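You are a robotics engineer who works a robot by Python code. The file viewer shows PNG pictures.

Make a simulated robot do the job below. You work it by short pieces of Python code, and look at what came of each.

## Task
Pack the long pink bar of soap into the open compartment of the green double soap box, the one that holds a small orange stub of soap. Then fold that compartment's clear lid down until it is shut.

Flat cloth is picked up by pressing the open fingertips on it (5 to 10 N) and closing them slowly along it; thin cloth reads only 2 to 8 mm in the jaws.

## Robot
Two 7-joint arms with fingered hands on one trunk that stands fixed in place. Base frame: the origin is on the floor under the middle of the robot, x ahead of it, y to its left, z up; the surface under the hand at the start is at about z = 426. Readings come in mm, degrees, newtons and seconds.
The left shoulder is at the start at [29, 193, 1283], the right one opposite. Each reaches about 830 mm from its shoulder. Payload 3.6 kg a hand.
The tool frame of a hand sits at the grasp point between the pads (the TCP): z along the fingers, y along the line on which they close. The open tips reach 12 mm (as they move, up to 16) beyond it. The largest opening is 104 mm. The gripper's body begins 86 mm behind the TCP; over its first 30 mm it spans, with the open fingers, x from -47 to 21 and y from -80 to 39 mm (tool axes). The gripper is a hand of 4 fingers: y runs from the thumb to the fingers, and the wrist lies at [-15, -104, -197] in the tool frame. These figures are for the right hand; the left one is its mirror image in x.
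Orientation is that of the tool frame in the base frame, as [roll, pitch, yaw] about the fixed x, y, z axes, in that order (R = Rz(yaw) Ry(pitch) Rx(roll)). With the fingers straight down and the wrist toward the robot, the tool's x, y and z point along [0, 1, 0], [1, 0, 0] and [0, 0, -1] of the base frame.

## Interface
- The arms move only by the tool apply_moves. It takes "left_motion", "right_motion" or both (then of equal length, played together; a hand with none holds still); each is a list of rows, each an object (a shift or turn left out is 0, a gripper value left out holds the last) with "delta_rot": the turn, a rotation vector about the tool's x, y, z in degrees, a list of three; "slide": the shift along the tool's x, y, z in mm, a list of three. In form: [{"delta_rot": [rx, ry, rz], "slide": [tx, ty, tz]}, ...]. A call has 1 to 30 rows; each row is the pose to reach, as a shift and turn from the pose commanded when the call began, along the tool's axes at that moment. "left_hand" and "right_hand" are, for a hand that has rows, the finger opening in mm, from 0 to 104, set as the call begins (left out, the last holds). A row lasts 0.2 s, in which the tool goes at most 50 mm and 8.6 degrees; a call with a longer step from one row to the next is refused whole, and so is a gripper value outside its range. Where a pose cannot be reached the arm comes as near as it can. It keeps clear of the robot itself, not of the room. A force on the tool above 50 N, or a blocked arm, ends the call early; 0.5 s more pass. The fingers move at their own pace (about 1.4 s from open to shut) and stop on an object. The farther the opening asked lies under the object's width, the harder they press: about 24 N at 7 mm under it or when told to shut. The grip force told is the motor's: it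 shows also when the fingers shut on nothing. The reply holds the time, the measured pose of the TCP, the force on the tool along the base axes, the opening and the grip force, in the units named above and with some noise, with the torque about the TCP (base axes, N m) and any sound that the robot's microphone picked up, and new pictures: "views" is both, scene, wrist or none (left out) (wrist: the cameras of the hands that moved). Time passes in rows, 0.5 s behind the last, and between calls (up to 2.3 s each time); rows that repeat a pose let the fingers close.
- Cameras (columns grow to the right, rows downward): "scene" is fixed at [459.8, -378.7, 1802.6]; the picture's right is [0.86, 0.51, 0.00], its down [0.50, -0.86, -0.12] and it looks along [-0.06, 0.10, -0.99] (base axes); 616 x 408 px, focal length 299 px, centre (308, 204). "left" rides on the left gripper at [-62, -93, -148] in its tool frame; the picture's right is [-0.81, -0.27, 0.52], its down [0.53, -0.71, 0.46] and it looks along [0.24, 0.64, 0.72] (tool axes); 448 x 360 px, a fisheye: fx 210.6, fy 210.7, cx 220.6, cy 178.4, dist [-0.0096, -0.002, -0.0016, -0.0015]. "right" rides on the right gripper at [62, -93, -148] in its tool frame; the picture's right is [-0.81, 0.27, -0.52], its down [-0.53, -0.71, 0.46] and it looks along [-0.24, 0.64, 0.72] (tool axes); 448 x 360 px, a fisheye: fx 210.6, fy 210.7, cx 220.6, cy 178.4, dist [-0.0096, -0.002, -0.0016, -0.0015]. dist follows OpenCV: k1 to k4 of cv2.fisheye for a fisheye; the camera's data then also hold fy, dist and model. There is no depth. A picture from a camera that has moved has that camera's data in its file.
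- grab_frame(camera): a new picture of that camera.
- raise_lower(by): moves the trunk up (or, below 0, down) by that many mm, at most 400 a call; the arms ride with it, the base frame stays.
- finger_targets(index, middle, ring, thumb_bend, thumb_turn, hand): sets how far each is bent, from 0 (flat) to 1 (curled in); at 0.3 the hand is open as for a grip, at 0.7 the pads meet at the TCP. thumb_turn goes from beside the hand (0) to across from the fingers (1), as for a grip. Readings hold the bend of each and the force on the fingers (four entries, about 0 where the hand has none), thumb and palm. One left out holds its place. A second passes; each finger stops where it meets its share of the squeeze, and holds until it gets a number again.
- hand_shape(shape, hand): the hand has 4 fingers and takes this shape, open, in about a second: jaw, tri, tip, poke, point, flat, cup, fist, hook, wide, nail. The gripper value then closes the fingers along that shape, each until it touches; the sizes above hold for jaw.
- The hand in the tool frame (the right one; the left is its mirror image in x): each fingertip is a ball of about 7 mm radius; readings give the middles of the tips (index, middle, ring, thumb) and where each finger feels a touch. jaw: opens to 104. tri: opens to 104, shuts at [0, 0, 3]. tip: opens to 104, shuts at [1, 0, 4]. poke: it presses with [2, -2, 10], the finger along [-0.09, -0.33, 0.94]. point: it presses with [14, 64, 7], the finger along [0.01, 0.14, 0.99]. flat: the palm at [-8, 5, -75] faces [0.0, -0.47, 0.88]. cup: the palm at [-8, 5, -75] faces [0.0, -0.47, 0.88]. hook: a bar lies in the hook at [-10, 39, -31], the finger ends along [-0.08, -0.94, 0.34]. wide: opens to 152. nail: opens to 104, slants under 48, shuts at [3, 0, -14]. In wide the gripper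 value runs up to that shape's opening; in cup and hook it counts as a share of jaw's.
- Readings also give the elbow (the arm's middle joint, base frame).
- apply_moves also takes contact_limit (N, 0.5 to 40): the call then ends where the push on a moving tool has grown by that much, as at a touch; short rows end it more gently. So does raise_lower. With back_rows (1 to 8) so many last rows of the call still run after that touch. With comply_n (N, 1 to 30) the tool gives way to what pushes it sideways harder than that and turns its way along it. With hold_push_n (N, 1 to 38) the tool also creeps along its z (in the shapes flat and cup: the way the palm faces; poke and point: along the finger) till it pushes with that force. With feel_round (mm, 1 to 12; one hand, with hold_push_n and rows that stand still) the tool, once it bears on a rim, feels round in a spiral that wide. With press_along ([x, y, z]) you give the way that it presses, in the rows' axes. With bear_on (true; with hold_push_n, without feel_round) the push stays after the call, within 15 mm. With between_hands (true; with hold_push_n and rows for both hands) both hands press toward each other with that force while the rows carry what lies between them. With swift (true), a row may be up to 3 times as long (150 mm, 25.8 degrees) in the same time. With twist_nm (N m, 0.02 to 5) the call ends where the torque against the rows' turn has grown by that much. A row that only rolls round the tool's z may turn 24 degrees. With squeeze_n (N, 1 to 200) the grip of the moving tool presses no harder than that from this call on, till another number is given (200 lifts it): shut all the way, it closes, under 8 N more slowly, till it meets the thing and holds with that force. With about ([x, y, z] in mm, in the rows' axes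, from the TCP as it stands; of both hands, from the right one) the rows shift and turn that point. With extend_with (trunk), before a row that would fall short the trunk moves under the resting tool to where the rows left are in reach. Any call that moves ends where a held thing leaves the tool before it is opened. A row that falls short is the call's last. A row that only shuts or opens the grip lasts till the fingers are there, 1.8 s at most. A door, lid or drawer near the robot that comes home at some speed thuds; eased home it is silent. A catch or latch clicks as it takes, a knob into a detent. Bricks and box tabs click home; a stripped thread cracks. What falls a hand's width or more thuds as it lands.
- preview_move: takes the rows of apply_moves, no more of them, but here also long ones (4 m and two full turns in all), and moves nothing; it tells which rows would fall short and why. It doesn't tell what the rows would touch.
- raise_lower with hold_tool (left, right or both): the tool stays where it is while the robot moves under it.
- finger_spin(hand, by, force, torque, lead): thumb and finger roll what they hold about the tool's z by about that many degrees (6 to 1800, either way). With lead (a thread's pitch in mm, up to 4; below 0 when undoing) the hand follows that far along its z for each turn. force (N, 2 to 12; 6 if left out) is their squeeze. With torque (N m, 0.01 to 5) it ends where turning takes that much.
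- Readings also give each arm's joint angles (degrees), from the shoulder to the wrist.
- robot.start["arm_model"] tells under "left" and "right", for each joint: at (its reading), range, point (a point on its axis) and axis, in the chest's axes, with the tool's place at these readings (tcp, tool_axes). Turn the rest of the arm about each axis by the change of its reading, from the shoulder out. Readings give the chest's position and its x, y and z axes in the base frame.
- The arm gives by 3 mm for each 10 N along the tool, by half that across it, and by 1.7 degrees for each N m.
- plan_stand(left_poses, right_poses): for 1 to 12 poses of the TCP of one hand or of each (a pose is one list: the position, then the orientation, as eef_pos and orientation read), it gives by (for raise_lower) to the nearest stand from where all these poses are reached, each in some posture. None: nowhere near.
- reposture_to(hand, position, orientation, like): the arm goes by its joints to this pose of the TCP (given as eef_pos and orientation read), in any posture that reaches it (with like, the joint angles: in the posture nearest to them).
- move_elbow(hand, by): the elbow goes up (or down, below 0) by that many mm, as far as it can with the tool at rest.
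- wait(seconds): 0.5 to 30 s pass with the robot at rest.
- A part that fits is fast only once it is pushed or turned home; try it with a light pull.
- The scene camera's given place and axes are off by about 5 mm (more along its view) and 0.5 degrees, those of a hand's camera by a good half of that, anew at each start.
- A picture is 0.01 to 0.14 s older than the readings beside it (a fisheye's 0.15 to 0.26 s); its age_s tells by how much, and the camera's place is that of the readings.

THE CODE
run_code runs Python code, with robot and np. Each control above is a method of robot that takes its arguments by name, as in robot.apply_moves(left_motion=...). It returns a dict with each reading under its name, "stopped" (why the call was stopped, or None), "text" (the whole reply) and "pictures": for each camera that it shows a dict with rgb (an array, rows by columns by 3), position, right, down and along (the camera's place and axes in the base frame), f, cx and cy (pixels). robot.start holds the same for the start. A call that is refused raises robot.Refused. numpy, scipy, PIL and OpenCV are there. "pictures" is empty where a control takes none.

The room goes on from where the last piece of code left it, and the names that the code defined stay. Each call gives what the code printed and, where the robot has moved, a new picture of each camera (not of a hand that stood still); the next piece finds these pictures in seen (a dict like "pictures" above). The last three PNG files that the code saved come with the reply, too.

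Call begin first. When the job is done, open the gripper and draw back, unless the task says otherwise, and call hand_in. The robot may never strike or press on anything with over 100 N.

Request:
begin()

```text
The code runs in /workdir/runs/start0.
clock: 0.0
left_eef_pos: [287.2, -37.5, 1247.9]
left_orientation: [179.9, 0.1, 89.9]
left_contact_force: [0.6, 0.3, -0.6]
left_wrist_torque: [0.01, -0.02, 0.0]
left_opening: 103.5
left_gripper_force: 0.1
left_shape: jaw
left_bend: [0.3, 0.3, 0.3, 0.3, 0.97]
left_finger forces: [0.0, 0.0, 0.0, 0.1, 0.1, 0.1]
left_fingertips: [[-5.4, 58.3, 2.6], [11.4, 59.5, 4.5], [28.8, 60.7, -0.3], [0.4, -59.1, 2.0]]
left_joint angles: [142.6, 16.4, -83.3, 129.2, -84.5, 94.5, -66.8]
left_elbow: [267.6, 251.5, 1474.1]
right_eef_pos: [334.8, -390.8, 1139.4]
right_orientation: [-179.9, 0.0, 90.1]
right_contact_force: [-0.5, 0.5, -0.3]
right_wrist_torque: [-0.03, 0.01, 0.0]
right_opening: 103.5
right_gripper_force: 0.1
right_shape: jaw
right_bend: [0.3, 0.3, 0.3, 0.3, 0.97]
right_finger forces: [0.0, 0.0, 0.0, 0.0, 0.1, 0.0]
right_fingertips: [[5.8, 58.3, 3.2], [-11.4, 59.5, 4.0], [-28.3, 59.6, 0.0], [0.0, -59.3, 2.2]]
right_joint angles: [-26.7, 69.8, 63.6, 131.9, 76.7, -81.7, 23.6]
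right_elbow: [-15.2, -494.9, 1209.2]
trunk travel left (down, up): [-505.0, 31.0]
chest position: [9.1, 0.0, 1288.0]
chest axes: [[0.9694, 0.0002, -0.2455], [-0.0002, 1.0, 0.0], [0.2455, 0.0001, 0.9694]]
at 0 s; pictures: scene, right, left
```

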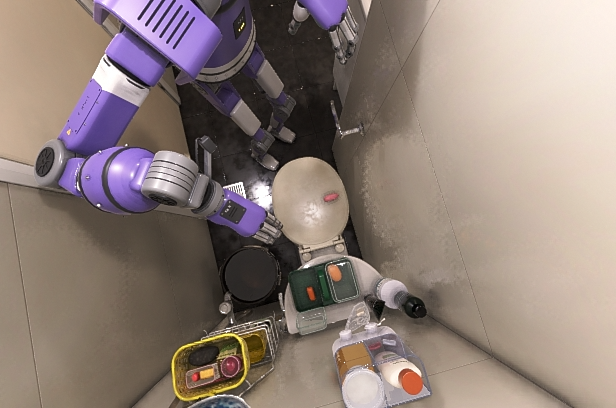

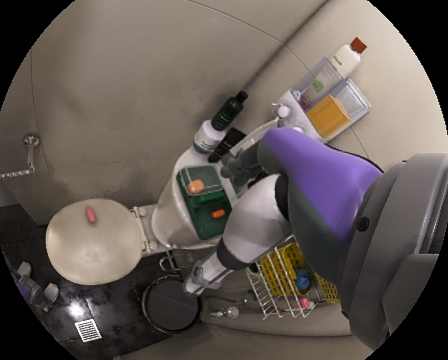

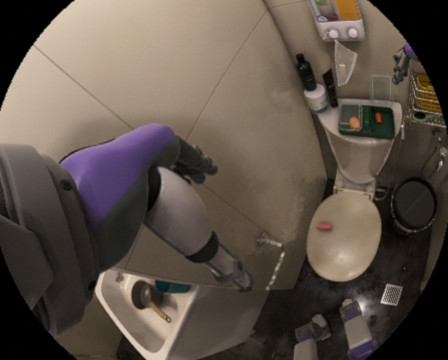

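```python
import cv2, json
from PIL import Image
st=robot.start
print(st.keys())
for k,p in st['pictures'].items():
    print(k,{kk:(v if kk!='rgb' else v.shape) for kk,v in p.items()})
print(st['arm_model'])
def crop(p,x0,y0,x1,y1,s,name):
    im=Image.fromarray(np.asarray(p['rgb']).astype(np.uint8)).crop((x0,y0,x1,y1)).resize(((x1-x0)*s,(y1-y0)*s),Image.BICUBIC)
    im.save(name)
P0=st['pictures']
crop(P0['scene'],260,150,440,360,5,'a.png')
crop(P0['right'],40,110,280,300,4,'b.png')
crop(P0['left'],280,30,440,290,4,'c.png')
```

```text
dict_keys(['stopped', 'text', 'clock', 'left_eef_pos', 'left_orientation', 'left_contact_force', 'left_wrist_torque', 'left_opening', 'left_gripper_force', 'left_shape', 'left_bend', 'left_finger forces', 'left_fingertips', 'left_joint angles', 'left_elbow', 'right_eef_pos', 'right_orientation', 'right_contact_force', 'right_wrist_torque', 'right_opening', 'right_gripper_force', 'right_shape', 'right_bend', 'right_finger forces', 'right_fingertips', 'right_joint angles', 'right_elbow', 'trunk travel left (down, up)', 'chest position', 'chest axes', 'pictures', 'arm_model'])
scene {'position': array([ 459.8, -378.7, 1802.6]), 'right': array([0.8621, 0.5068, 0.    ]), 'down': array([ 0.5033, -0.8562, -0.1167]), 'along': array([-0.0591,  0.1006, -0.9932]), 'f': 299.3, 'cx': 308.0, 'cy': 204.0, 'age_s': 0.091, 'rgb': (408, 616, 3)}
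right {'position': array([ 242.4, -329.5, 1286.5]), 'right': array([ 0.2764, -0.8104,  0.5165]), 'down': array([-0.712 , -0.5336, -0.4563]), 'along': array([ 0.6454, -0.2416, -0.7245]), 'f': 210.6, 'cx': 220.6, 'cy': 178.4, 'fy': 210.7, 'dist': array([-0.0096, -0.002 , -0.0016, -0.0015]), 'model': 'fisheye', 'age_s': 0.229, 'rgb': (360, 448, 3)}
left {'position': array([ 195.3,  -99.6, 1398.3]), 'right': array([-0.2751, -0.8106, -0.5171]), 'down': array([-0.7136,  0.5325, -0.4552]), 'along': array([ 0.6443,  0.2437, -0.7249]), 'f': 210.6, 'cx': 220.6, 'cy': 178.4, 'fy': 210.7, 'dist': array([-0.0096, -0.002 , -0.0016, -0.0015]), 'model': 'fisheye', 'age_s': 0.221, 'rgb': (360, 448, 3)}
{'left': {'at': [142.62, 16.39, -83.34, 129.19, -84.53, 94.54, -66.82], 'range': [[-66.0, 170.0], [-23.0, 147.0], [-147.0, 147.0], [2.0, 144.0], [-164.0, 164.0], [-115.0, 115.0], [-172.0, 172.0]], 'point': [[20.0, 124.6, 0.0], [20.0, 192.6, 0.0], [74.5, 219.0, 71.4], [204.0, 252.8, 246.4], [190.3, 157.2, 245.6], [130.0, -22.4, 195.7], [172.9, -22.5, 161.3]], 'axis': [[0.0, -1.0, 0.0], [-0.7946, 0.0, 0.6071], [-0.5825, -0.2821, -0.7623], [0.8091, -0.1112, -0.577], [0.3076, 0.9168, 0.2546], [0.5755, -0.3923, 0.7175], [-0.7797, 0.0014, 0.6262]], 'slides': [False, False, False, False, False, False, False], 'tcp': [279.7, -37.8, 30.2], 'tool_axes': [[0.0002, 1.0, -0.002], [0.9693, 0.0003, 0.2458], [0.2458, -0.002, -0.9693]]}, 'right': {'at': [-26.67, 69.78, 63.55, 131.95, 76.74, -81.66, 23.59], 'range': [[-66.0, 170.0], [-23.0, 147.0], [-147.0, 147.0], [2.0, 144.0], [-164.0, 164.0], [-115.0, 115.0], [-172.0, 172.0]], 'point': [[20.0, -124.6, 0.0], [20.0, -192.6, 0.0], [5.5, -280.4, -28.9], [-5.8, -494.4, -80.3], [68.6, -484.2, -19.5], [201.8, -406.4, 101.2], [244.7, -406.4, 66.7]], 'axis': [[0.0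, -1.0, 0.0], [-0.8936, 0.0, 0.4489], [-0.1552, -0.9383, -0.3089], [-0.6124, -0.154, 0.7754], [0.6802, 0.3971, 0.6161], [0.2515, -0.916, 0.3126], [0.7799, 0.0005, -0.626]], 'slides': [False, False, False, False, False, False, False], 'tcp': [351.6, -391.4, -64.3], 'tool_axes': [[-0.0011, 1.0, -0.0006], [0.9692, 0.0012, 0.2461], [0.2461, -0.0003, -0.9692]]}}
at 0 s; pictures: a.png, b.png, c.png
```

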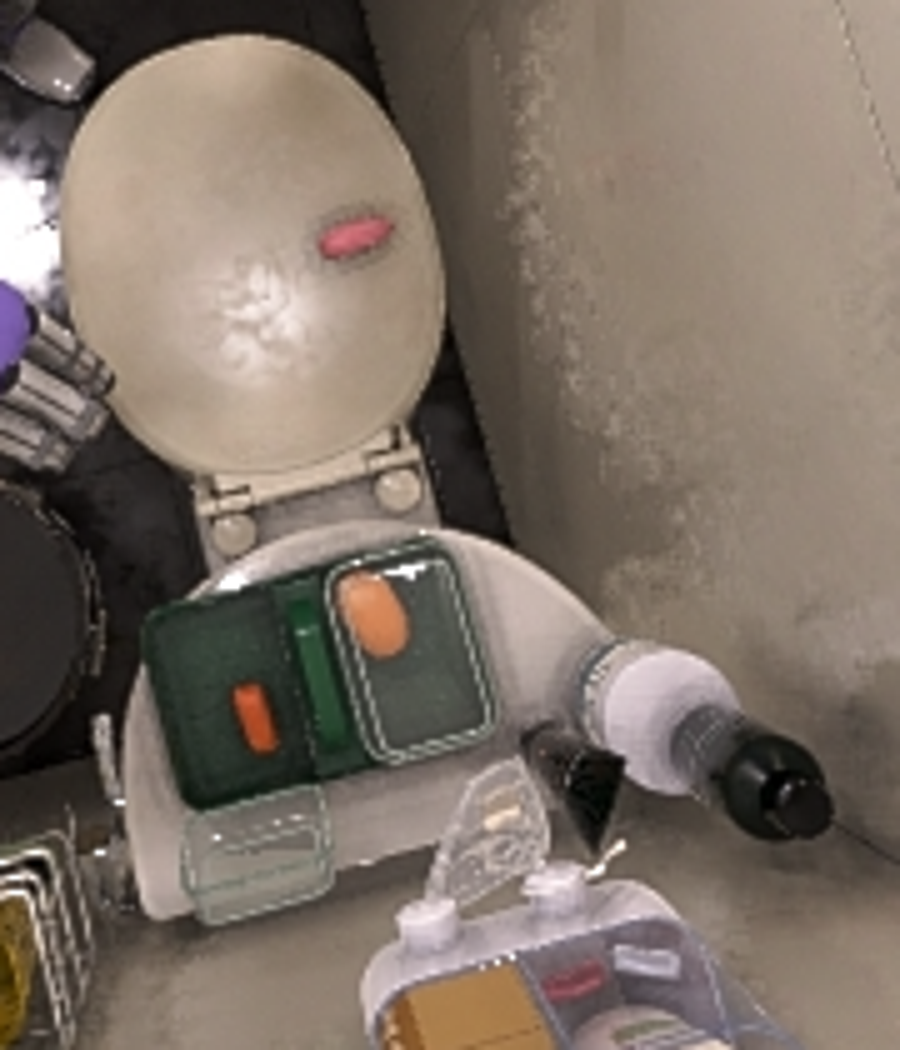

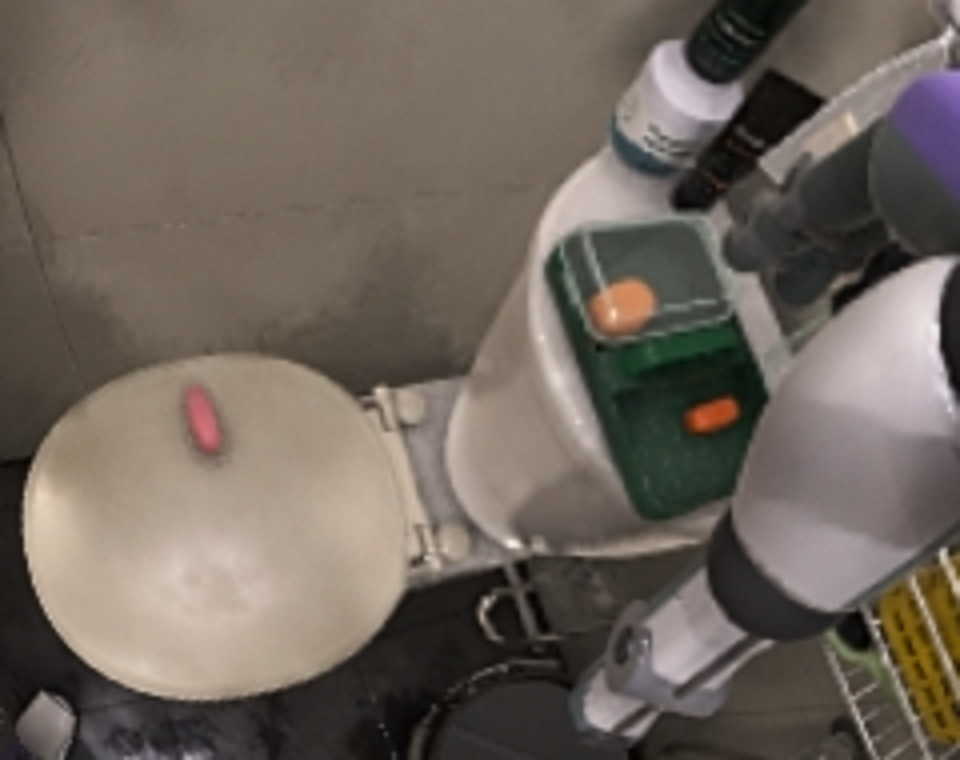

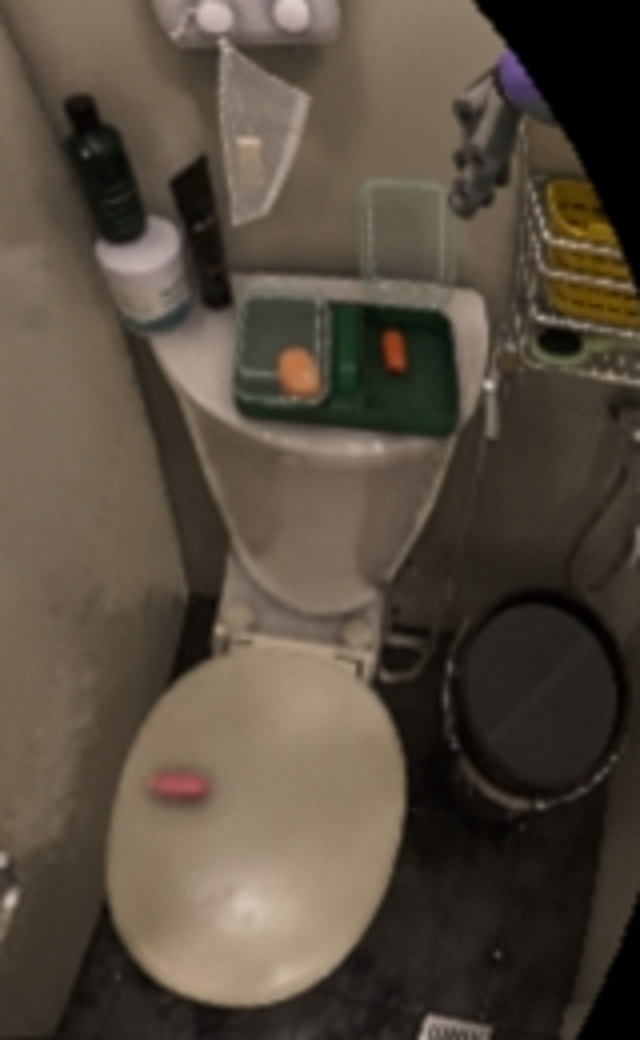

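```python
from scipy.spatial.transform import Rotation as Rot
np.set_printoptions(precision=1,suppress=True,linewidth=160)
def ray(p,u,v):
    if p.get('model')=='fisheye':
        K=np.array([[p['f'],0,p['cx']],[0,p['fy'],p['cy']],[0,0,1.]])
        xd=(u-p['cx'])/p['f']; yd=(v-p['cy'])/p['fy']; rd=np.hypot(xd,yd); th=rd; k=p['dist']
        for i in range(30):
            th=rd/(1+k[0]*th**2+k[1]*th**4+k[2]*th**6+k[3]*th**8)
        d=np.array([np.sin(th)*xd/max(rd,1e-9),np.sin(th)*yd/max(rd,1e-9),np.cos(th)])
    else:
        d=np.array([(u-p['cx'])/p['f'],(v-p['cy'])/p['f'],1.])
    w=d[0]*np.array(p['right'])+d[1]*np.array(p['down'])+d[2]*np.array(p['along'])
    return np.array(p['position'],float),w/np.linalg.norm(w)
def proj(p,X):
    q=np.array(X,float)-p['position']; x,y,z=q@p['right'],q@p['down'],q@p['along']
    if p.get('model')=='fisheye':
        r=np.hypot(x,y); th=np.arctan2(r,z); k=p['dist']; rd=th*(1+k[0]*th**2+k[1]*th**4+k[2]*th**6+k[3]*th**8)
        return np.array([p['cx']+p['f']*rd*x/max(r,1e-9),p['cy']+p['fy']*rd*y/max(r,1e-9)])
    return np.array([p['cx']+p['f']*x/z,p['cy']+p['f']*y/z])
def tri(obs):
    A=np.zeros((3,3));b=np.zeros(3)
    for p,u,v in obs:
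        o,d=ray(p,u,v);M=np.eye(3)-np.outer(d,d);A+=M;b+=M@o
    X=np.linalg.solve(A,b)
    return X,np.array([np.linalg.norm(proj(p,X)-[u,v]) for p,u,v in obs])
def onz(p,u,v,z):
    o,d=ray(p,u,v);return o+d*(z-o[2])/d[2]
S=lambda x,y:(P0['scene'],260+x/5-.5,150+y/5-.5)
Rr=lambda x,y:(P0['right'],40+x/4-.5,110+y/4-.5)
L=lambda x,y:(P0['left'],280+x/4-.5,30+y/4-.5)
print('soap',tri([S(355,237),Rr(203,419),L(180,786)]))
print('soap endL',tri([S(393,227),Rr(194,385),L(149,785)]))
print('soap endR',tri([S(318,247),Rr(213,453),L(211,787)]))
print('stub',tri([S(256,718),Rr(713,415),L(394,351)]))
print('other',tri([S(374,615),Rr(623,307),L(298,372)]))
print('lid top R',tri([S(205,922),L(447,184)]))
print('lid top L',tri([S(332,890),L(364,183)]))
print('box FR',tri([S(143,620),Rr(650,512),L(455,420)]))
print('box BR',tri([S(192,808),L(455,312)]))
print('bottle top',tri([S(805,808),(P0['right'],243,94),L(80,100)]))
print('disp knob',tri([S(428,920),L(292,14)]))
print('disp knob2',tri([S(555,882),L(213,17)]))
print('tap',tri([(P0['scene'],361,130),(P0['right'],31,140),(P0['left'],264,240)]))
print('hinge',tri([S(232,535),Rr(452,541),L(355,632)]),tri([S(397,490),Rr(408,405),L(237,617)]))
for (x,y) in [(360,0),(440,270),(510,540)]:
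    print('wall floor',onz(*S(x,y),0))
for (x,y) in [(0,780),(110,765)]:
    print('back wall floor',onz(*S(x,y),0))
for (x,y) in [(180,100),(200,190),(222,290)]:
    print('right wall floor',onz(P0['scene'],x,y,0))
Image.fromarray(P0['scene']['rgb']).resize((616*2,408*2),Image.BICUBIC).save('a.png')
Image.fromarray(P0['left']['rgb']).resize((448*3,360*3),Image.BICUBIC).save('b.png')
Image.fromarray(P0['right']['rgb']).resize((448*3,360*3),Image.BICUBIC).save('c.png')
```

```text
soap (array([ 454.4, -160.4,  455.5]), array([0.8, 0.4, 1.1]))
soap endL (array([ 479.9, -131.4,  444. ]), array([1.1, 0.3, 1. ]))
soap endR (array([ 429.9, -188.4,  466.6]), array([0.6, 0.8, 1.1]))
stub (array([ 557.2, -522.5,  802. ]), array([0.8, 0.5, 0.7]))
other (array([ 588.9, -426.3,  814. ]), array([0.7, 0.8, 1. ]))
lid top R (array([ 573.9, -614.9,  934.9]), array([0.2, 0.1]))
lid top L (array([ 629.3, -564.2,  927.8]), array([0.7, 0.5]))
box FR (array([ 462.1, -503. ,  812. ]), array([1.3, 1.7, 1. ]))
box BR (array([ 545. , -592.1,  819.6]), array([0.8, 0.7]))
bottle top (array([ 793.4, -390.6, 1025.1]), array([0.3, 1.3, 1. ]))
disp knob (array([ 637.6, -516.5, 1105.5]), array([0.3, 0.2]))
disp knob2 (array([ 678.6, -472.7, 1107. ]), array([0.6, 0.5]))
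tap (array([426.5,  46.2, 785.5]), array([0.3, 0.3, 0.3]))
hinge (array([ 495. , -445.8,  423.7]), array([1.4, 0.6, 1.3])) (array([ 604. , -335.1,  422.2]), array([1.3, 0.2, 1.1]))
wall floor [305.8 170.8   0. ]
wall floor [557.5 -72.1   0. ]
wall floor [ 788.6 -310.9    0. ]
back wall floor [ 410.7 -853.2    0. ]
back wall floor [ 512.6 -773.7    0. ]
right wall floor [-680.6  -35.5    0. ]
right wall floor [-258.7 -455.8    0. ]
right wall floor [ 175.  -889.7    0. ]
at 0 s; pictures: a.png, b.png, c.png
```

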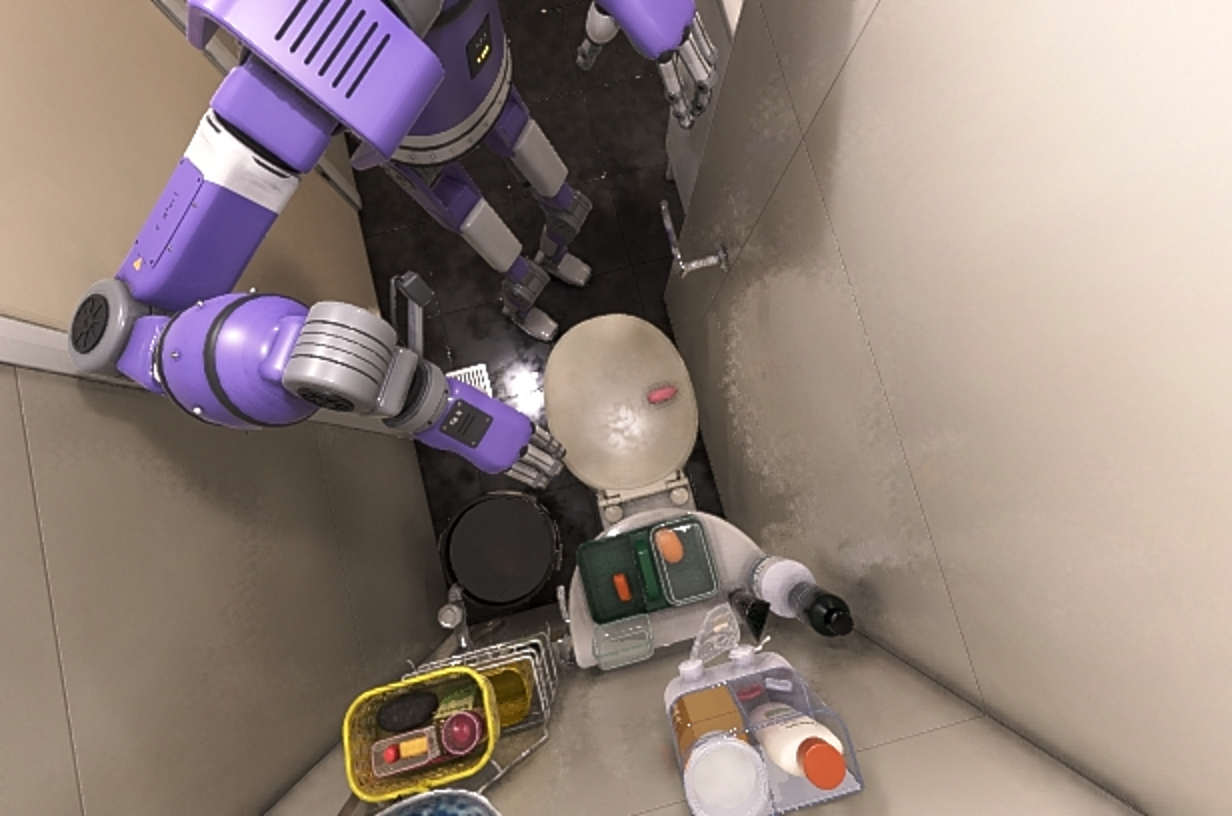

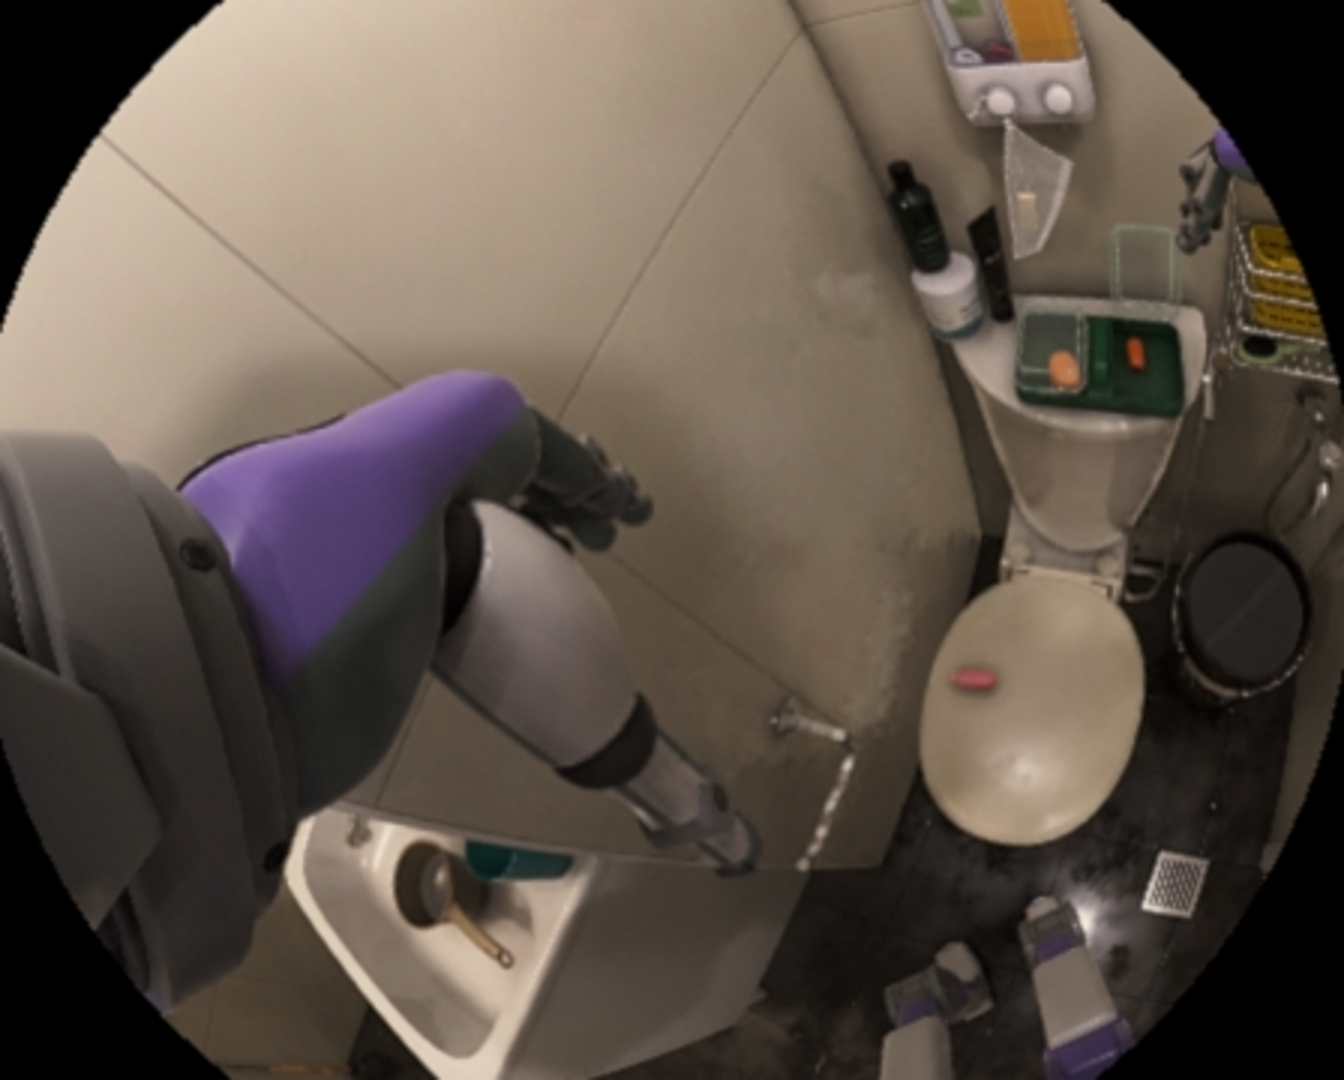

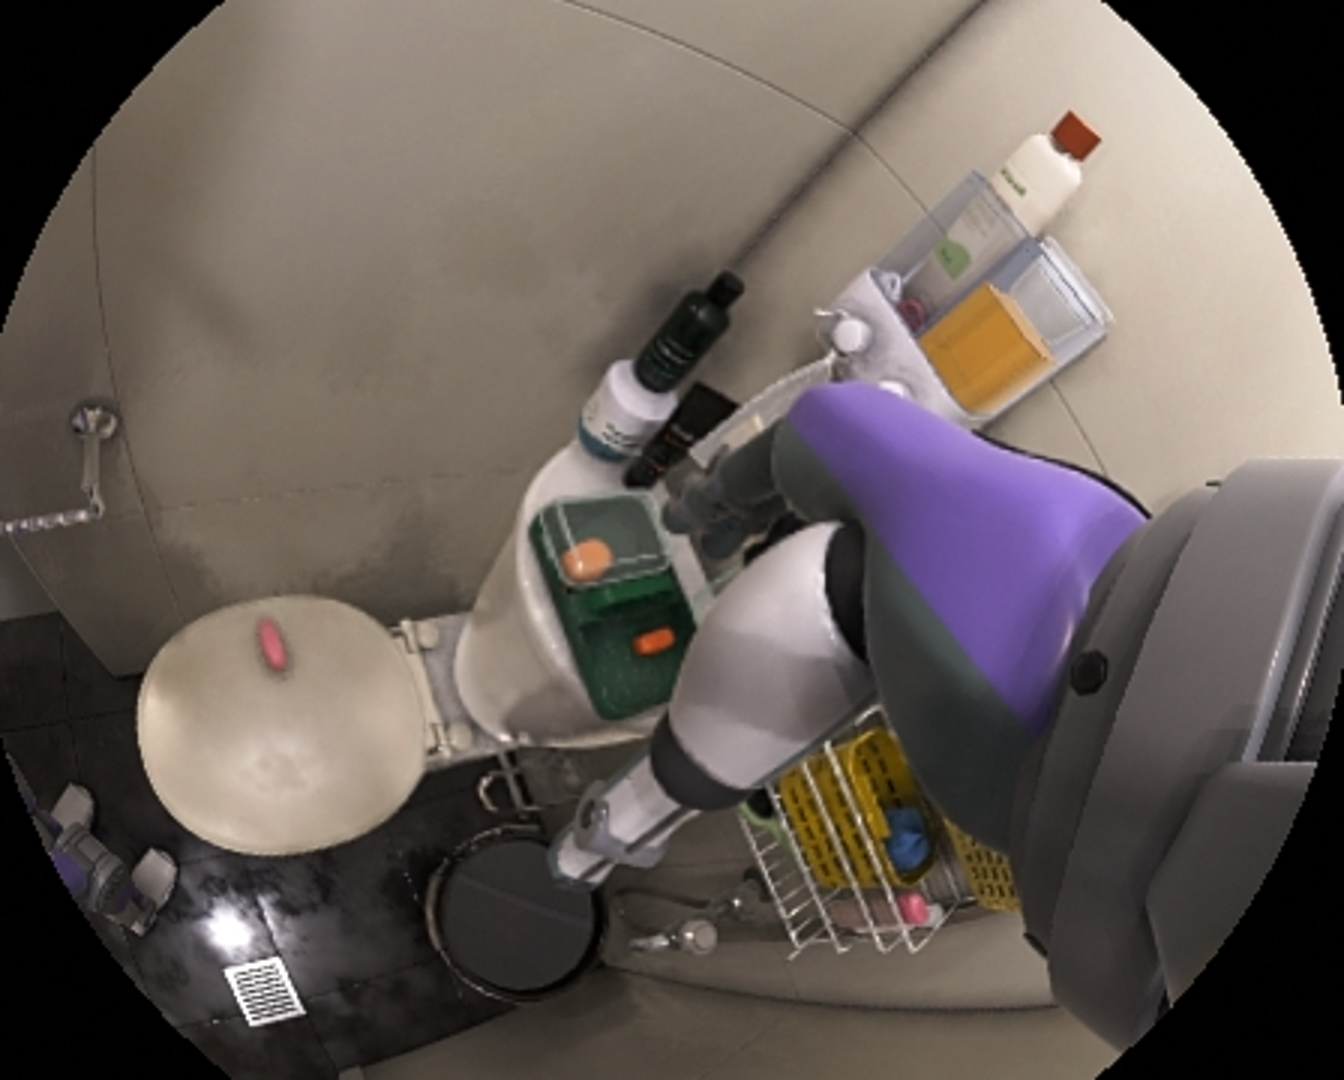

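```python
c45=np.sqrt(.5)
def ab(X): X=np.array(X,float); return np.array([(X[0]-X[1])*c45,(X[0]+X[1])*c45,X[2]])
def xy(a,b,z): return np.array([(a+b)*c45,(b-a)*c45,z])
S2=lambda x,y:(P0['scene'],x/2-.25,y/2-.25)
L3=lambda x,y:(P0['left'],x/3-.33,y/3-.33)
R3=lambda x,y:(P0['right'],x/3-.33,y/3-.33)
print('wall edge floor',ab(onz(*L3(885,865),0)),ab(onz(*S2(665,300),0)),ab(onz(*R3(112,675),0)))
def onb(p,u,v,b):
    o,d=ray(p,u,v);o=ab(o);d=ab(d);return o+d*(b-o[1])/d[1]
def ona(p,u,v,a):
    o,d=ray(p,u,v);o=ab(o);d=ab(d);return o+d*(a-o[0])/d[0]
for q in [(600,858),(330,800),(750,868)]: print('edge',onb(*L3(*q),339))
for z in (750,850):
  print('sink',[ab(onz(*L3(*q),z)) for q in [(595,858),(490,1075),(290,880),(305,820)]])
print('cabinet floor',ab(onz(*L3(808,872),0)),ab(onz(*L3(735,1025),0)))
print('holder',ab(tri([S2(684,266),L3(850,740),R3(95,513)])[0]),ab(tri([S2(664,205),L3(803,866)])[0]))
print('rack',ab(tri([S2(548,738),L3(1228,355)])[0]),tri([S2(548,738),L3(1228,355)])[1])
print('rack front right',tri([S2(412,663),R3(793,957)]),ab(tri([S2(412,663),R3(793,957)])[0]))
print('disp',ab(tri([S2(668,700),L3(1092,110)])[0]))
AM=st['arm_model']
def fk(hand,q,chest_p,chest_ax):
    m=AM[hand];R=np.eye(3);t=np.zeros(3);pts=[]
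    for i in range(7):
        p=np.array(m['point'][i]);ax=np.array(m['axis'][i]);ax=ax/np.linalg.norm(ax)
        pts.append(R@p+t)
        Ri=Rot.from_rotvec(ax*np.radians(q[i]-m['at'][i])).as_matrix()
        t=R@(p-Ri@p)+t;R=R@Ri
    C=np.array(chest_ax).T;cp=np.array(chest_p)
    return np.array([C@p+cp for p in pts]),C@(R@np.array(m['tcp'])+t)+cp,C@R@np.array(m['tool_axes']).T
for h in ('left','right'):
    pts,t,R=fk(h,st[h+'_joint angles'],st['chest position'],st['chest axes'])
    print(h,t,R.round(2).tolist());print(np.array([ab(p) for p in pts]))
print(robot.plan_stand(right_poses=[[454,-160,440,180,0,45]])['text'])
print(robot.plan_stand(right_poses=[[510,-500,815,180,0,45]])['text'])
print(robot.plan_stand(right_poses=[[530,-530,815,180,0,135]])['text'])
print(robot.plan_stand(right_poses=[[454,-160,440,180,0,45],[510,-500,815,180,0,45]])['text'])
```

```text
wall edge floor [ 99.1 340.6   0. ] [ 98.1 341.1   0. ] [ 90.3 346.7   0. ]
edge [ 101.   339.  1006.6]
edge [ 106.6  339.  1235.8]
edge [ 99.7 339.  729.8]
sink [array([ 27.2, 523.7, 750. ]), array([-353.3,  532.5,  750. ]), array([-424.5, 1193.6,  750. ]), array([-283.7, 1217.2,  750. ])]
sink [array([ 55.1, 453.3, 850. ]), array([-266.6,  460.8,  850. ]), array([-326.8, 1020. ,  850. ]), array([-207.8, 1039.9,  850. ])]
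cabinet floor [ 24.9 500.1   0. ] [-390.1  500.6    0. ]
holder [262.9 268.9 755.7] [129.3 271.  753.6]
rack [1073.7 -200.1  492.9] [3.3 2.2]
rack front right (array([ 319.9, -819.4,  747.6]), array([0.5, 0.4])) [ 805.6 -353.3  747.6]
disp [ 854.1   52.1 1074.7]
left [ 287.4  -37.9 1248.6] [[-0.0, 1.0, -0.0], [1.0, 0.0, -0.0], [-0.0, -0.0, -1.0]]
[[ -68.   108.2 1283.1]
 [-116.1  156.3 1283.1]
 [ -85.   224.8 1338.9]
 [  10.2  367.9 1476.7]
 [  68.3  290.7 1479.3]
 [ 145.2  113.7 1445.9]
 [ 168.7  137.  1402. ]]
right [ 334.3 -391.9 1139.5] [[-0.0, 1.0, 0.0], [1.0, 0.0, -0.0], [-0.0, 0.0, -1.0]]
[[ 108.3  -67.9 1283.1]
 [ 156.4 -116.  1283.1]
 [ 203.5 -193.  1258.7]
 [ 338.2 -361.  1211.7]
 [ 392.6 -292.3 1252.4]
 [ 449.9 -125.  1336.7]
 [ 473.4 -101.7 1292.7]]
by: -300.0
by: -100.0
by: -300.0
by: -300.0
at 0 s; pictures: scene
```

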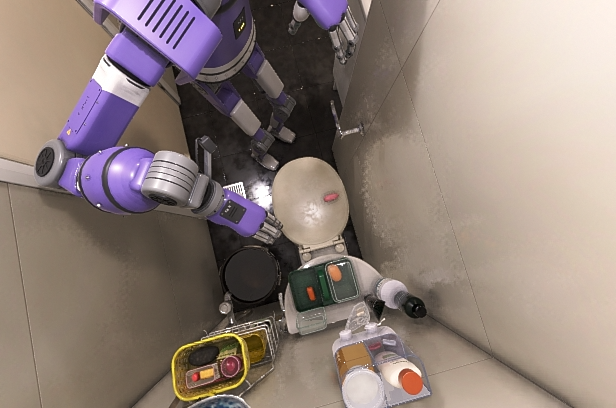

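```python
from scipy.optimize import least_squares
def RR(o): return Rot.from_euler('xyz',o,degrees=True).as_matrix()
def OO(R): return Rot.from_matrix(R).as_euler('xyz',degrees=True)
def boxd(p,lo,hi):
    d=np.maximum(np.maximum(np.array(lo)-p,p-np.array(hi)),0)
    if d.any(): return np.linalg.norm(d)
    return -min((p-np.array(lo)).min(),(np.array(hi)-p).min())
OBS={'lwall':([100,340,-100],[2000,2000,3000]),'rwall':([-2000,-2000,-100],[2000,-505,3000]),'back':([900,-2000,-100],[2000,2000,3000]),
 'sink':([-450,460,0],[100,1200,850]),'holder':([120,260,735],[290,340,805]),'disp':([825,30,1060],[900,230,1400]),
 'rack':([770,-370,720],[900,-110,1150]),'tank':([665,-70,0],[900,320,790]),'bowl':([190,-75,0],[700,300,430]),'bottles':([760,220,790],[900,340,1030])}
def spheres(hand,q,cp,ca):
    pts,t,R=fk(hand,q,cp,ca);s=1 if hand=='right' else -1;out=[]
    for k in np.linspace(0,1,5): out.append(('upper',pts[2]*(1-k)+pts[3]*k,60))
    for k in np.linspace(0,1,5): out.append(('fore',pts[3]*(1-k)+pts[5]*k,60))
    out.append(('wrist',pts[6],50));out.append(('hand',t+R@[-12*s,-30,-100],50));out.append(('cam',t+R@[62*s,-93,-148],35))
    out.append(('fing',t+R@[-11*s,55,-20],30));out.append(('thumb',t+R@[0,-55,-20],20))
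    return out
def clear(hand,q,cp,ca,skip=()):
    return min((round(boxd(ab(p),*OBS[k])-r),n,k) for n,p,r in spheres(hand,q,cp,ca) for k in OBS if (n,k) not in skip)
def ik(hand,pos,ori,q0,cp,ca,w=0.05):
    Rt=RR(ori);rg=np.array(AM[hand]['range']);q0=np.clip(np.array(q0,float),rg[:,0]+3.1,rg[:,1]-3.1)
    def f(q):
        _,t,R=fk(hand,q,cp,ca)
        return np.r_[t-pos,300*Rot.from_matrix(R@Rt.T).as_rotvec(),w*(q-q0)]
    r=least_squares(f,q0,bounds=(rg[:,0]+3,rg[:,1]-3));return r.x,np.linalg.norm(r.fun[:6])
cp,ca=st['chest position'],st['chest axes']
q0=np.array(st['left_joint angles'])
for qt in ([-20,20,0,70,0,0,0],[-20,20,0,70,-84,0,-60],[-10,25,-30,80,-84,30,-60],[0,25,-20,60,-84,20,-66]):
    qt=np.array(qt,float);print(qt)
    for k in np.linspace(0,1,7):
        q=q0*(1-k)+qt*k;pts,t,R=fk('left',q,cp,ca)
        print('  ',ab(pts[3]),t,ab(t),OO(R),clear('left',q,cp,ca))
```

```text
[-20.  20.   0.  70.   0.   0.   0.]
   [  10.2  367.9 1476.7] [ 287.4  -37.9 1248.6] [ 230.   176.4 1248.6] [-180.     0.2   90. ] (6, 'fore', 'lwall')
   [  48.9  413.4 1353.1] [ 222.1 -130.3 1252.8] [ 249.2   64.9 1252.8] [-129.4   22.5  110. ] (-47, 'fore', 'lwall')
   [  43.9  417.3 1216. ] [ 263.2 -168.  1328.7] [ 304.9   67.4 1328.7] [-73.    9.2 144.2] (-69, 'fore', 'lwall')
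   [  -4.8  379.3 1093.1] [ 429.  -119.  1317.2] [ 387.5  219.2 1317.2] [-30.  -30.6 155.1] (-94, 'fore', 'lwall')
   [ -88.4  307.9 1010.2] [ 566.6   15.4 1109.8] [ 389.8  411.6 1109.8] [ 47.6 -63.5 113.8] (-132, 'fore', 'lwall')
   [-190.7  218.8  985.2] [482.2 196.5 789.9] [202.1 479.9 789.9] [137.1 -40.8  64.8] (-155, 'fing', 'lwall')
   [-291.   132.2 1024.2] [137.6 365.3 581.5] [-161.   355.7  581.5] [-177.1  -16.4   78.4] (39, 'fing', 'sink')
[-20.  20.   0.  70. -84.   0. -60.]
   [  10.2  367.9 1476.7] [ 287.4  -37.9 1248.6] [ 230.   176.4 1248.6] [-180.     0.2   90. ] (6, 'fore', 'lwall')
   [  48.9  413.4 1353.1] [ 267.6 -140.1 1252.7] [ 288.3   90.2 1252.7] [-147.5   30.3   96.5] (-47, 'fore', 'lwall')
   [  43.9  417.3 1216. ] [ 328.4 -181.5 1287.8] [ 360.6  103.9 1287.8] [-96.6  44.2 139.1] (-69, 'fore', 'lwall')
   [  -4.8  379.3 1093.1] [ 463.8 -138.5 1242.4] [ 425.9  230.1 1242.4] [ -58.3   23.9 -176.4] (-94, 'fore', 'lwall')
   [ -88.4  307.9 1010.2] [ 559.    -9.7 1054. ] [ 402.1  388.4 1054. ] [ -55.3   -6.2 -145.6] (-175, 'cam', 'lwall')
   [-190.7  218.8  985.2] [478.  181.3 791.5] [209.8 466.1 791.5] [ -78.4  -21.1 -107.3] (-125, 'fing', 'lwall')
   [-291.   132.2 1024.2] [189.9 392.7 624.7] [-143.4  411.9  624.7] [-105.9   -5.   -72.3] (29, 'thumb', 'sink')
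[-10.  25. -30.  80. -84.  30. -60.]
   [  10.2  367.9 1476.7] [ 287.4  -37.9 1248.6] [ 230.   176.4 1248.6] [-180.     0.2   90. ] (6, 'fore', 'lwall')
   [  44.6  414.3 1359.2] [ 275.1 -110.1 1215.7] [ 272.4  116.6 1215.7] [-150.7   20.9   96.7] (-44, 'fore', 'lwall')
   [  40.1  422.6 1229.4] [ 296.9 -156.3 1196.6] [ 320.5   99.4 1196.6] [-114.6   31.   122.7] (-59, 'fore', 'lwall')
   [  -3.3  392.8 1111.1] [ 352.1 -165.5 1141.4] [ 366.   132.  1141.4] [-82.5  20.8 154.1] (-74, 'fore', 'lwall')
   [ -78.4  331.9 1026.3] [ 394.2 -131.3 1015.5] [ 371.6  185.9 1015.5] [-69.3  -2.5 178. ] (-58, 'fore', 'lwall')
   [-171.9  253.1  990.3] [356.4 -53.4 833.5] [289.8 214.2 833.5] [ -76.   -26.8 -157.4] (-46, 'cam', 'lwall')
   [-267.4  172.6 1009.2] [195.6  62.3 663. ] [ 94.3 182.4 663. ] [-105.   -38.3 -121.6] (44, 'thumb', 'holder')
[  0.  25. -20.  60. -84.  20. -66.]
   [  10.2  367.9 1476.7] [ 287.4  -37.9 1248.6] [ 230.   176.4 1248.6] [-180.     0.2   90. ] (6, 'fore', 'lwall')
   [  42.6  412.6 1368.6] [ 290.7 -122.8 1243.6] [ 292.4  118.7 1243.6] [-151.5   25.    97.7] (-44, 'fore', 'lwall')
   [  41.4  425.  1248.4] [ 350.3 -164.5 1246.9] [ 364.1  131.4 1246.9] [-112.9   38.   129.3] (-74, 'fore', 'lwall')
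   [   6.1  404.2 1135.3] [ 455.6 -146.5 1188.9] [ 425.8  218.6 1188.9] [-78.9  27.  167.6] (-103, 'fore', 'lwall')
   [ -58.6  354.9 1047.6] [ 534.4  -64.  1029.1] [ 423.1  332.6 1029.1] [ -69.5    3.7 -164.3] (-163, 'cam', 'lwall')
   [-142.9  286.6  999.4] [495.2  74.1 799.6] [297.8 402.6 799.6] [ -82.   -15.3 -135.8] (-107, 'hand', 'lwall')
   [-233.9  212.1  998.1] [292.6 246.4 601.7] [ 32.7 381.1 601.7] [-109.   -16.1 -104.4] (16, 'cam', 'sink')
at 0 s; pictures: none, as the robot has not moved
```

```python
import time
def segd(p,a,b):
    t=np.clip((p-a)@(b-a)/((b-a)@(b-a)),0,1);return np.linalg.norm(p-a-t*(b-a))
LO=np.array([OBS[k][0] for k in OBS],float);HI=np.array([OBS[k][1] for k in OBS],float)
def envd(Pb):
    Pa=np.c_[(Pb[:,0]-Pb[:,1])*c45,(Pb[:,0]+Pb[:,1])*c45,Pb[:,2]]
    d=np.maximum(LO[None]-Pa[:,None],Pa[:,None]-HI[None])
    return (np.linalg.norm(np.maximum(d,0),axis=2)+np.minimum(d.max(2),0)).min(1)
def costs(hand,q,cp,ca):
    sp=spheres(hand,q,cp,ca);Pb=np.array([s[1] for s in sp]);r=np.array([s[2] for s in sp])
    e=envd(Pb)-r
    C=np.array(ca).T;top=np.array(cp)+C@[0,0,150];bot=np.array(cp)+C@[0,0,-250];hip=np.array([-30,0,cp[2]-650])
    s=np.array([min(segd(p,top,bot),segd(p,bot,hip))-135 for p in Pb])-r
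    return e,s[4:]
# cartesian guess
way=[(230,176,1248),(210,200,1100),(170,230,980),(90,240,900),(0,280,850),(-120,330,800)]
qs=[q0];
for w_ in way[1:]:
    pos=xy(*w_);qp=qs[-1].copy();rg=np.array(AM['left']['range'])
    def f(q):
        _,t,R=fk('left',q,cp,ca);e,s=costs('left',q,cp,ca)
        return np.r_[0.3*(t-pos),30*Rot.from_matrix(R@RR([180,0,90]).T).as_rotvec(),0.3*(q-qp),np.maximum(70-e,0),np.maximum(20-s,0)]
    r=least_squares(f,qp,bounds=(rg[:,0]+5,rg[:,1]-5));qs.append(r.x)
    pts,t,R=fk('left',r.x,cp,ca);e,s=costs('left',r.x,cp,ca)
    print(r.x,'elb',ab(pts[3]),'wr',ab(pts[5]),'tcp',ab(t),OO(R),round(e.min()),round(s.min()))
for i in range(len(qs)-1):
    print([ (round(costs('left',qs[i]*(1-k)+qs[i+1]*k,cp,ca)[0].min()),round(costs('left',qs[i]*(1-k)+qs[i+1]*k,cp,ca)[1].min())) for k in np.linspace(0,1,6)])
```

```text
[ 165.    10.2 -129.2  139.   -87.1   37.9  -68. ] elb [ -20.5  298.2 1545.6] wr [ 142.8  184.6 1335.4] tcp [ 205.1  196.5 1120.9] [-166.6    4.1   84.4] 46 4
[ 154.   -18.  -142.   128.6  -85.1   27.8  -66.7] elb [ 109.4  221.4 1490.7] wr [ 190.2  169.3 1217.7] tcp [189.  198.8 995.9] [-156.5  -10.1   82.4] 59 6
[ 152.4  -18.  -142.   134.8  -83.9   30.9  -64.4] elb [ 113.5  225.5 1484.8] wr [ 158.1  163.7 1205.6] tcp [127.1 196.9 986.5] [-151.2  -15.6   83.5] 55 6
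[ 151.1  -18.  -142.   138.9  -79.7   34.2  -69.2] elb [ 116.7  228.6 1480. ] wr [ 136.7  160.1 1199.5] tcp [ 76.3 199.8 987.8] [-145.3  -21.5   80.1] 51 6
[ 150.1  -18.  -142.   139.   -59.1   47.7  -67.3] elb [ 119.2  231.1 1476.1] wr [ 135.   158.9 1196.2] tcp [  19.8  213.2 1012.3] [-146.8  -38.2  100.5] 49 9
[(6, -55), (13, -49), (20, -35), (28, -20), (36, -7), (46, 4)]
[(46, 4), (37, 10), (33, 12), (32, 13), (42, 11), (59, 6)]
[(59, 6), (58, 6), (57, 6), (56, 6), (55, 6), (55, 6)]
[(55, 6), (54, 6), (53, 6), (53, 6), (52, 6), (51, 6)]
[(51, 6), (51, 7), (50, 7), (50, 8), (49, 8), (49, 9)]
at 0 s; pictures: none, as the robot has not moved
```

```python
def rodr(ax,th):
    K=np.array([[0,-ax[2],ax[1]],[ax[2],0,-ax[0]],[-ax[1],ax[0],0]])
    return np.eye(3)[None]+np.sin(th)[:,None,None]*K[None]+(1-np.cos(th))[:,None,None]*(K@K)[None]
def fkb(hand,Q,cp,ca):
    m=AM[hand];n=len(Q);R=np.tile(np.array(ca,float).T,(n,1,1));t=np.tile(np.array(cp,float),(n,1));pts=[]
    for i in range(7):
        p=np.array(m['point'][i]);ax=np.array(m['axis'][i]);ax=ax/np.linalg.norm(ax)
        pts.append(R@p+t);Ri=rodr(ax,np.radians(Q[:,i]-m['at'][i]))
        t=np.einsum('nij,nj->ni',R,p-Ri@p)+t;R=R@Ri
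    return np.stack(pts,1),R@np.array(m['tcp'])+t,R@np.array(m['tool_axes']).T
RAD=np.array([60]*10+[50,50,35,30,20.])
def sphb(hand,Q,cp,ca):
    pts,t,R=fkb(hand,Q,cp,ca);s=1 if hand=='right' else -1
    o=[pts[:,2]*(1-k)+pts[:,3]*k for k in np.linspace(0,1,5)]+[pts[:,3]*(1-k)+pts[:,5]*k for k in np.linspace(0,1,5)]
    o+=[pts[:,6]]+[t+R@np.array(v,float) for v in ([-12*s,-30,-100],[62*s,-93,-148],[-11*s,55,-20],[0,-55,-20])]
    return np.stack(o,1)
def segdb(P,a,b):
    t=np.clip((P-a)@(b-a)/((b-a)@(b-a)),0,1);return np.linalg.norm(P-a-t[...,None]*(b-a),axis=-1)
def costb(hand,Q,cp,ca):
    Pb=sphb(hand,Q,cp,ca);e=envd(Pb.reshape(-1,3)).reshape(len(Q),-1)-RAD
    C=np.array(ca).T;cp=np.array(cp);top=cp+C@[0,0,-40];bot=cp+C@[0,0,-300];hip=np.array([-30,0,cp[2]-750])
    s=np.minimum(np.minimum(segdb(Pb,top,bot),segdb(Pb,bot,hip))-125,np.linalg.norm(Pb-(cp+C@[0,0,200]),axis=-1)-85)-RAD
    return e,s[:,4:]
print([x.min() for x in costb('left',q0[None],cp,ca)])
rg=np.array(AM['left']['range'])
qg,err=ik('left',np.array([150,320,760.]),[180,0,90],[-20,20,0,80,0,0,0],cp,ca);print(qg,err,[x.min() for x in costb('left',qg[None],cp,ca)])
N=30
def optim(Qi,it=400):
    from scipy.optimize import minimize
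    W=np.array([1,1,1,1,.3,.5,.3])
    def pen(Q):
        e,s=costb('left',Q,cp,ca);return (np.maximum(60-e,0)**2).sum(1)+(np.maximum(15-s,0)**2).sum(1)
    def f(x):
        Q=x.reshape(-1,7);F=np.vstack([q0,Q,qg]);D=np.diff(F,axis=0)
        c=(W*D**2).sum()*3;g=6*W*(D[:-1]-D[1:])
        B=np.vstack([Q]+[Q+0.01*np.eye(7)[j] for j in range(7)]);p=pen(B).reshape(8,-1)
        return c+p[0].sum(),(g+((p[1:]-p[0])/0.01).T).ravel()
    r=minimize(f,Qi.ravel(),jac=True,method='L-BFGS-B',bounds=[(rg[j,0]+4,rg[j,1]-4) for i in range(len(Qi)) for j in range(7)],options={'maxiter':it})
    return r.fun,np.vstack([q0,r.x.reshape(-1,7),qg])
res=[];rs=np.random.RandomState(0);t0=time.time()
while time.time()-t0<35:
    mid=(q0+qg)/2+rs.randn(7)*[40,50,50,15,40,40,40]*(len(res)>0);mid=np.clip(mid,rg[:,0]+5,rg[:,1]-5)
    Qi=np.vstack([np.linspace(q0,mid,N//2+1)[1:],np.linspace(mid,qg,N//2+1)[1:-1]])
    res.append(optim(Qi,200))
res.sort(key=lambda x:x[0]);print([round(x[0]) for x in res])
Q=res[0][1];pts,t,R=fkb('left',Q,cp,ca);e,s=costb('left',Q,cp,ca)
for i in range(len(Q)): print(Q[i].round(),ab(pts[i,3]).round(),ab(pts[i,5]).round(),ab(t[i]).round(),round(e[i].min()),round(s[i].min()))
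```

```text
[np.float64(6.42669226541345), np.float64(-13.115688248264092)]
[-45.7  28.5  10.6 118.9  18.2 -23.8  12.8] 0.04962112390486497 [np.float64(50.99138892670163), np.float64(122.2887573942516)]
[9375, 9388, 9417, 9456, 9494, 9523, 9680, 9934, 10483, 10805, 10819, 11366, 19155, 19628, 20055, 20067, 20256, 20387, 20500, 21338, 21540, 22164, 25902]
[143.  16. -83. 129. -84.  94. -67.] [  10.  368. 1477.] [ 145.  114. 1446.] [ 230.  176. 1249.] 6 -13
[147.  32. -71. 124. -82.  89. -64.] [ -77.  398. 1478.] [  88.  170. 1548.] [ 238.  195. 1384.] 50 8
[144.  34. -64. 124. -80.  85. -62.] [ -82.  408. 1467.] [  65.  177. 1562.] [ 231.  167. 1413.] 59 15
[139.  35. -58. 124. -78.  80. -59.] [ -80.  419. 1451.] [  52.  190. 1569.] [ 224.  143. 1435.] 60 28
[135.  36. -51. 124. -75.  76. -57.] [ -79.  428. 1434.] [  39.  204. 1575.] [ 213.  125. 1460.] 61 32
[131.  37. -45. 124. -73.  72. -54.] [ -79.  437. 1417.] [  25.  221. 1579.] [ 199.  113. 1488.] 60 17
[126.  38. -39. 124. -71.  67. -51.] [ -79.  445. 1398.] [  14.  241. 1580.] [ 183.  109. 1518.] 59 15
[121.  38. -33. 124. -68.  63. -49.] [ -76.  452. 1378.] [   5.  258. 1577.] [ 163.  104. 1540.] 60 15
[115.  38. -28. 125. -64.  59. -47.] [ -72.  457. 1357.] [  -2.  274. 1570.] [ 140.  101. 1558.] 61 19
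[110.  38. -22. 126. -60.  54. -45.] [ -69.  462. 1336.] [  -9.  290. 1561.] [ 115.  104. 1577.] 60 33
[105.  38. -17. 127. -56.  50. -44.] [ -67.  464. 1314.] [ -17.  307. 1551.] [  90.  115. 1595.] 62 35
[100.  37. -11. 127. -52.  46. -42.] [ -68.  466. 1291.] [ -26.  324. 1540.] [  65.  133. 1613.] 60 36
[ 94.  37.  -6. 128. -48.  42. -39.] [ -69.  466. 1266.] [ -32.  342. 1526.] [  44.  158. 1628.] 60 47
[ 88.  36.  -1. 128. -43.  37. -36.] [ -70.  463. 1240.] [ -35.  361. 1509.] [  28.  190. 1639.] 60 66
[ 82.  36.   3. 128. -39.  33. -33.] [ -74.  459. 1214.] [ -39.  380. 1490.] [  14.  228. 1646.] 60 91
[ 76.  35.   8. 129. -35.  29. -31.] [ -79.  453. 1188.] [ -44.  397. 1470.] [   2.  270. 1648.] 60 122
[ 69.  35.  12. 129. -31.  25. -28.] [ -87.  444. 1162.] [ -48.  414. 1447.] [  -7.  316. 1644.] 61 156
[ 63.  34.  16. 129. -26.  21. -24.] [ -97.  433. 1137.] [ -55.  430. 1423.] [ -14.  365. 1634.] 60 192
[ 56.  34.  20. 128. -22.  17. -21.] [-109.  418. 1111.] [ -58.  446. 1395.] [ -14.  419. 1613.] 60 234
[ 49.  33.  23. 127. -19.  13. -18.] [-125.  401. 1087.] [ -63.  460. 1364.] [ -11.  473. 1581.] 60 252
[ 41.  32.  26. 127. -16.   9. -15.] [-143.  381. 1066.] [ -69.  471. 1331.] [  -8.  523. 1540.] 60 240
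[ 34.  32.  28. 126. -13.   6. -12.] [-162.  358. 1048.] [ -76.  479. 1296.] [  -6.  568. 1489.] 60 227
[ 26.  31.  30. 125. -10.   2.  -9.] [-185.  333. 1034.] [ -85.  483. 1261.] [  -5.  605. 1430.] 60 213
[ 18.  31.  32. 124.  -7.  -1.  -6.] [-209.  307. 1024.] [ -95.  483. 1224.] [  -5.  633. 1363.] 60 200
[  9.  30.  32. 124.  -4.  -4.  -3.] [-234.  279. 1020.] [-105.  477. 1187.] [  -6.  649. 1289.] 60 188
[  1.  30.  32. 123.  -1.  -7.  -0.] [-260.  251. 1021.] [-116.  466. 1151.] [  -7.  652. 1212.] 60 180
[ -7.  30.  30. 123.   2. -10.   2.] [-286.  224. 1029.] [-126.  448. 1117.] [  -9.  638. 1134.] 60 176
[-15.  30.  28. 124.   5. -12.   5.] [-311.  200. 1042.] [-135.  425. 1086.] [ -11.  610. 1060.] 60 177
[-23.  31.  25. 125.   9. -14.   7.] [-334.  178. 1059.] [-144.  397. 1060.] [-13. 566. 995.] 60 182
[-31.  31.  22. 127.  12. -15.  10.] [-354.  161. 1079.] [-152.  365. 1040.] [-15. 511. 940.] 55 180
[-46.  29.  11. 119.  18. -24.  13.] [-381.  109. 1122.] [-205.  269.  957.] [-120.  332.  760.] 51 122
at 0 s; pictures: none, as the robot has not moved
```

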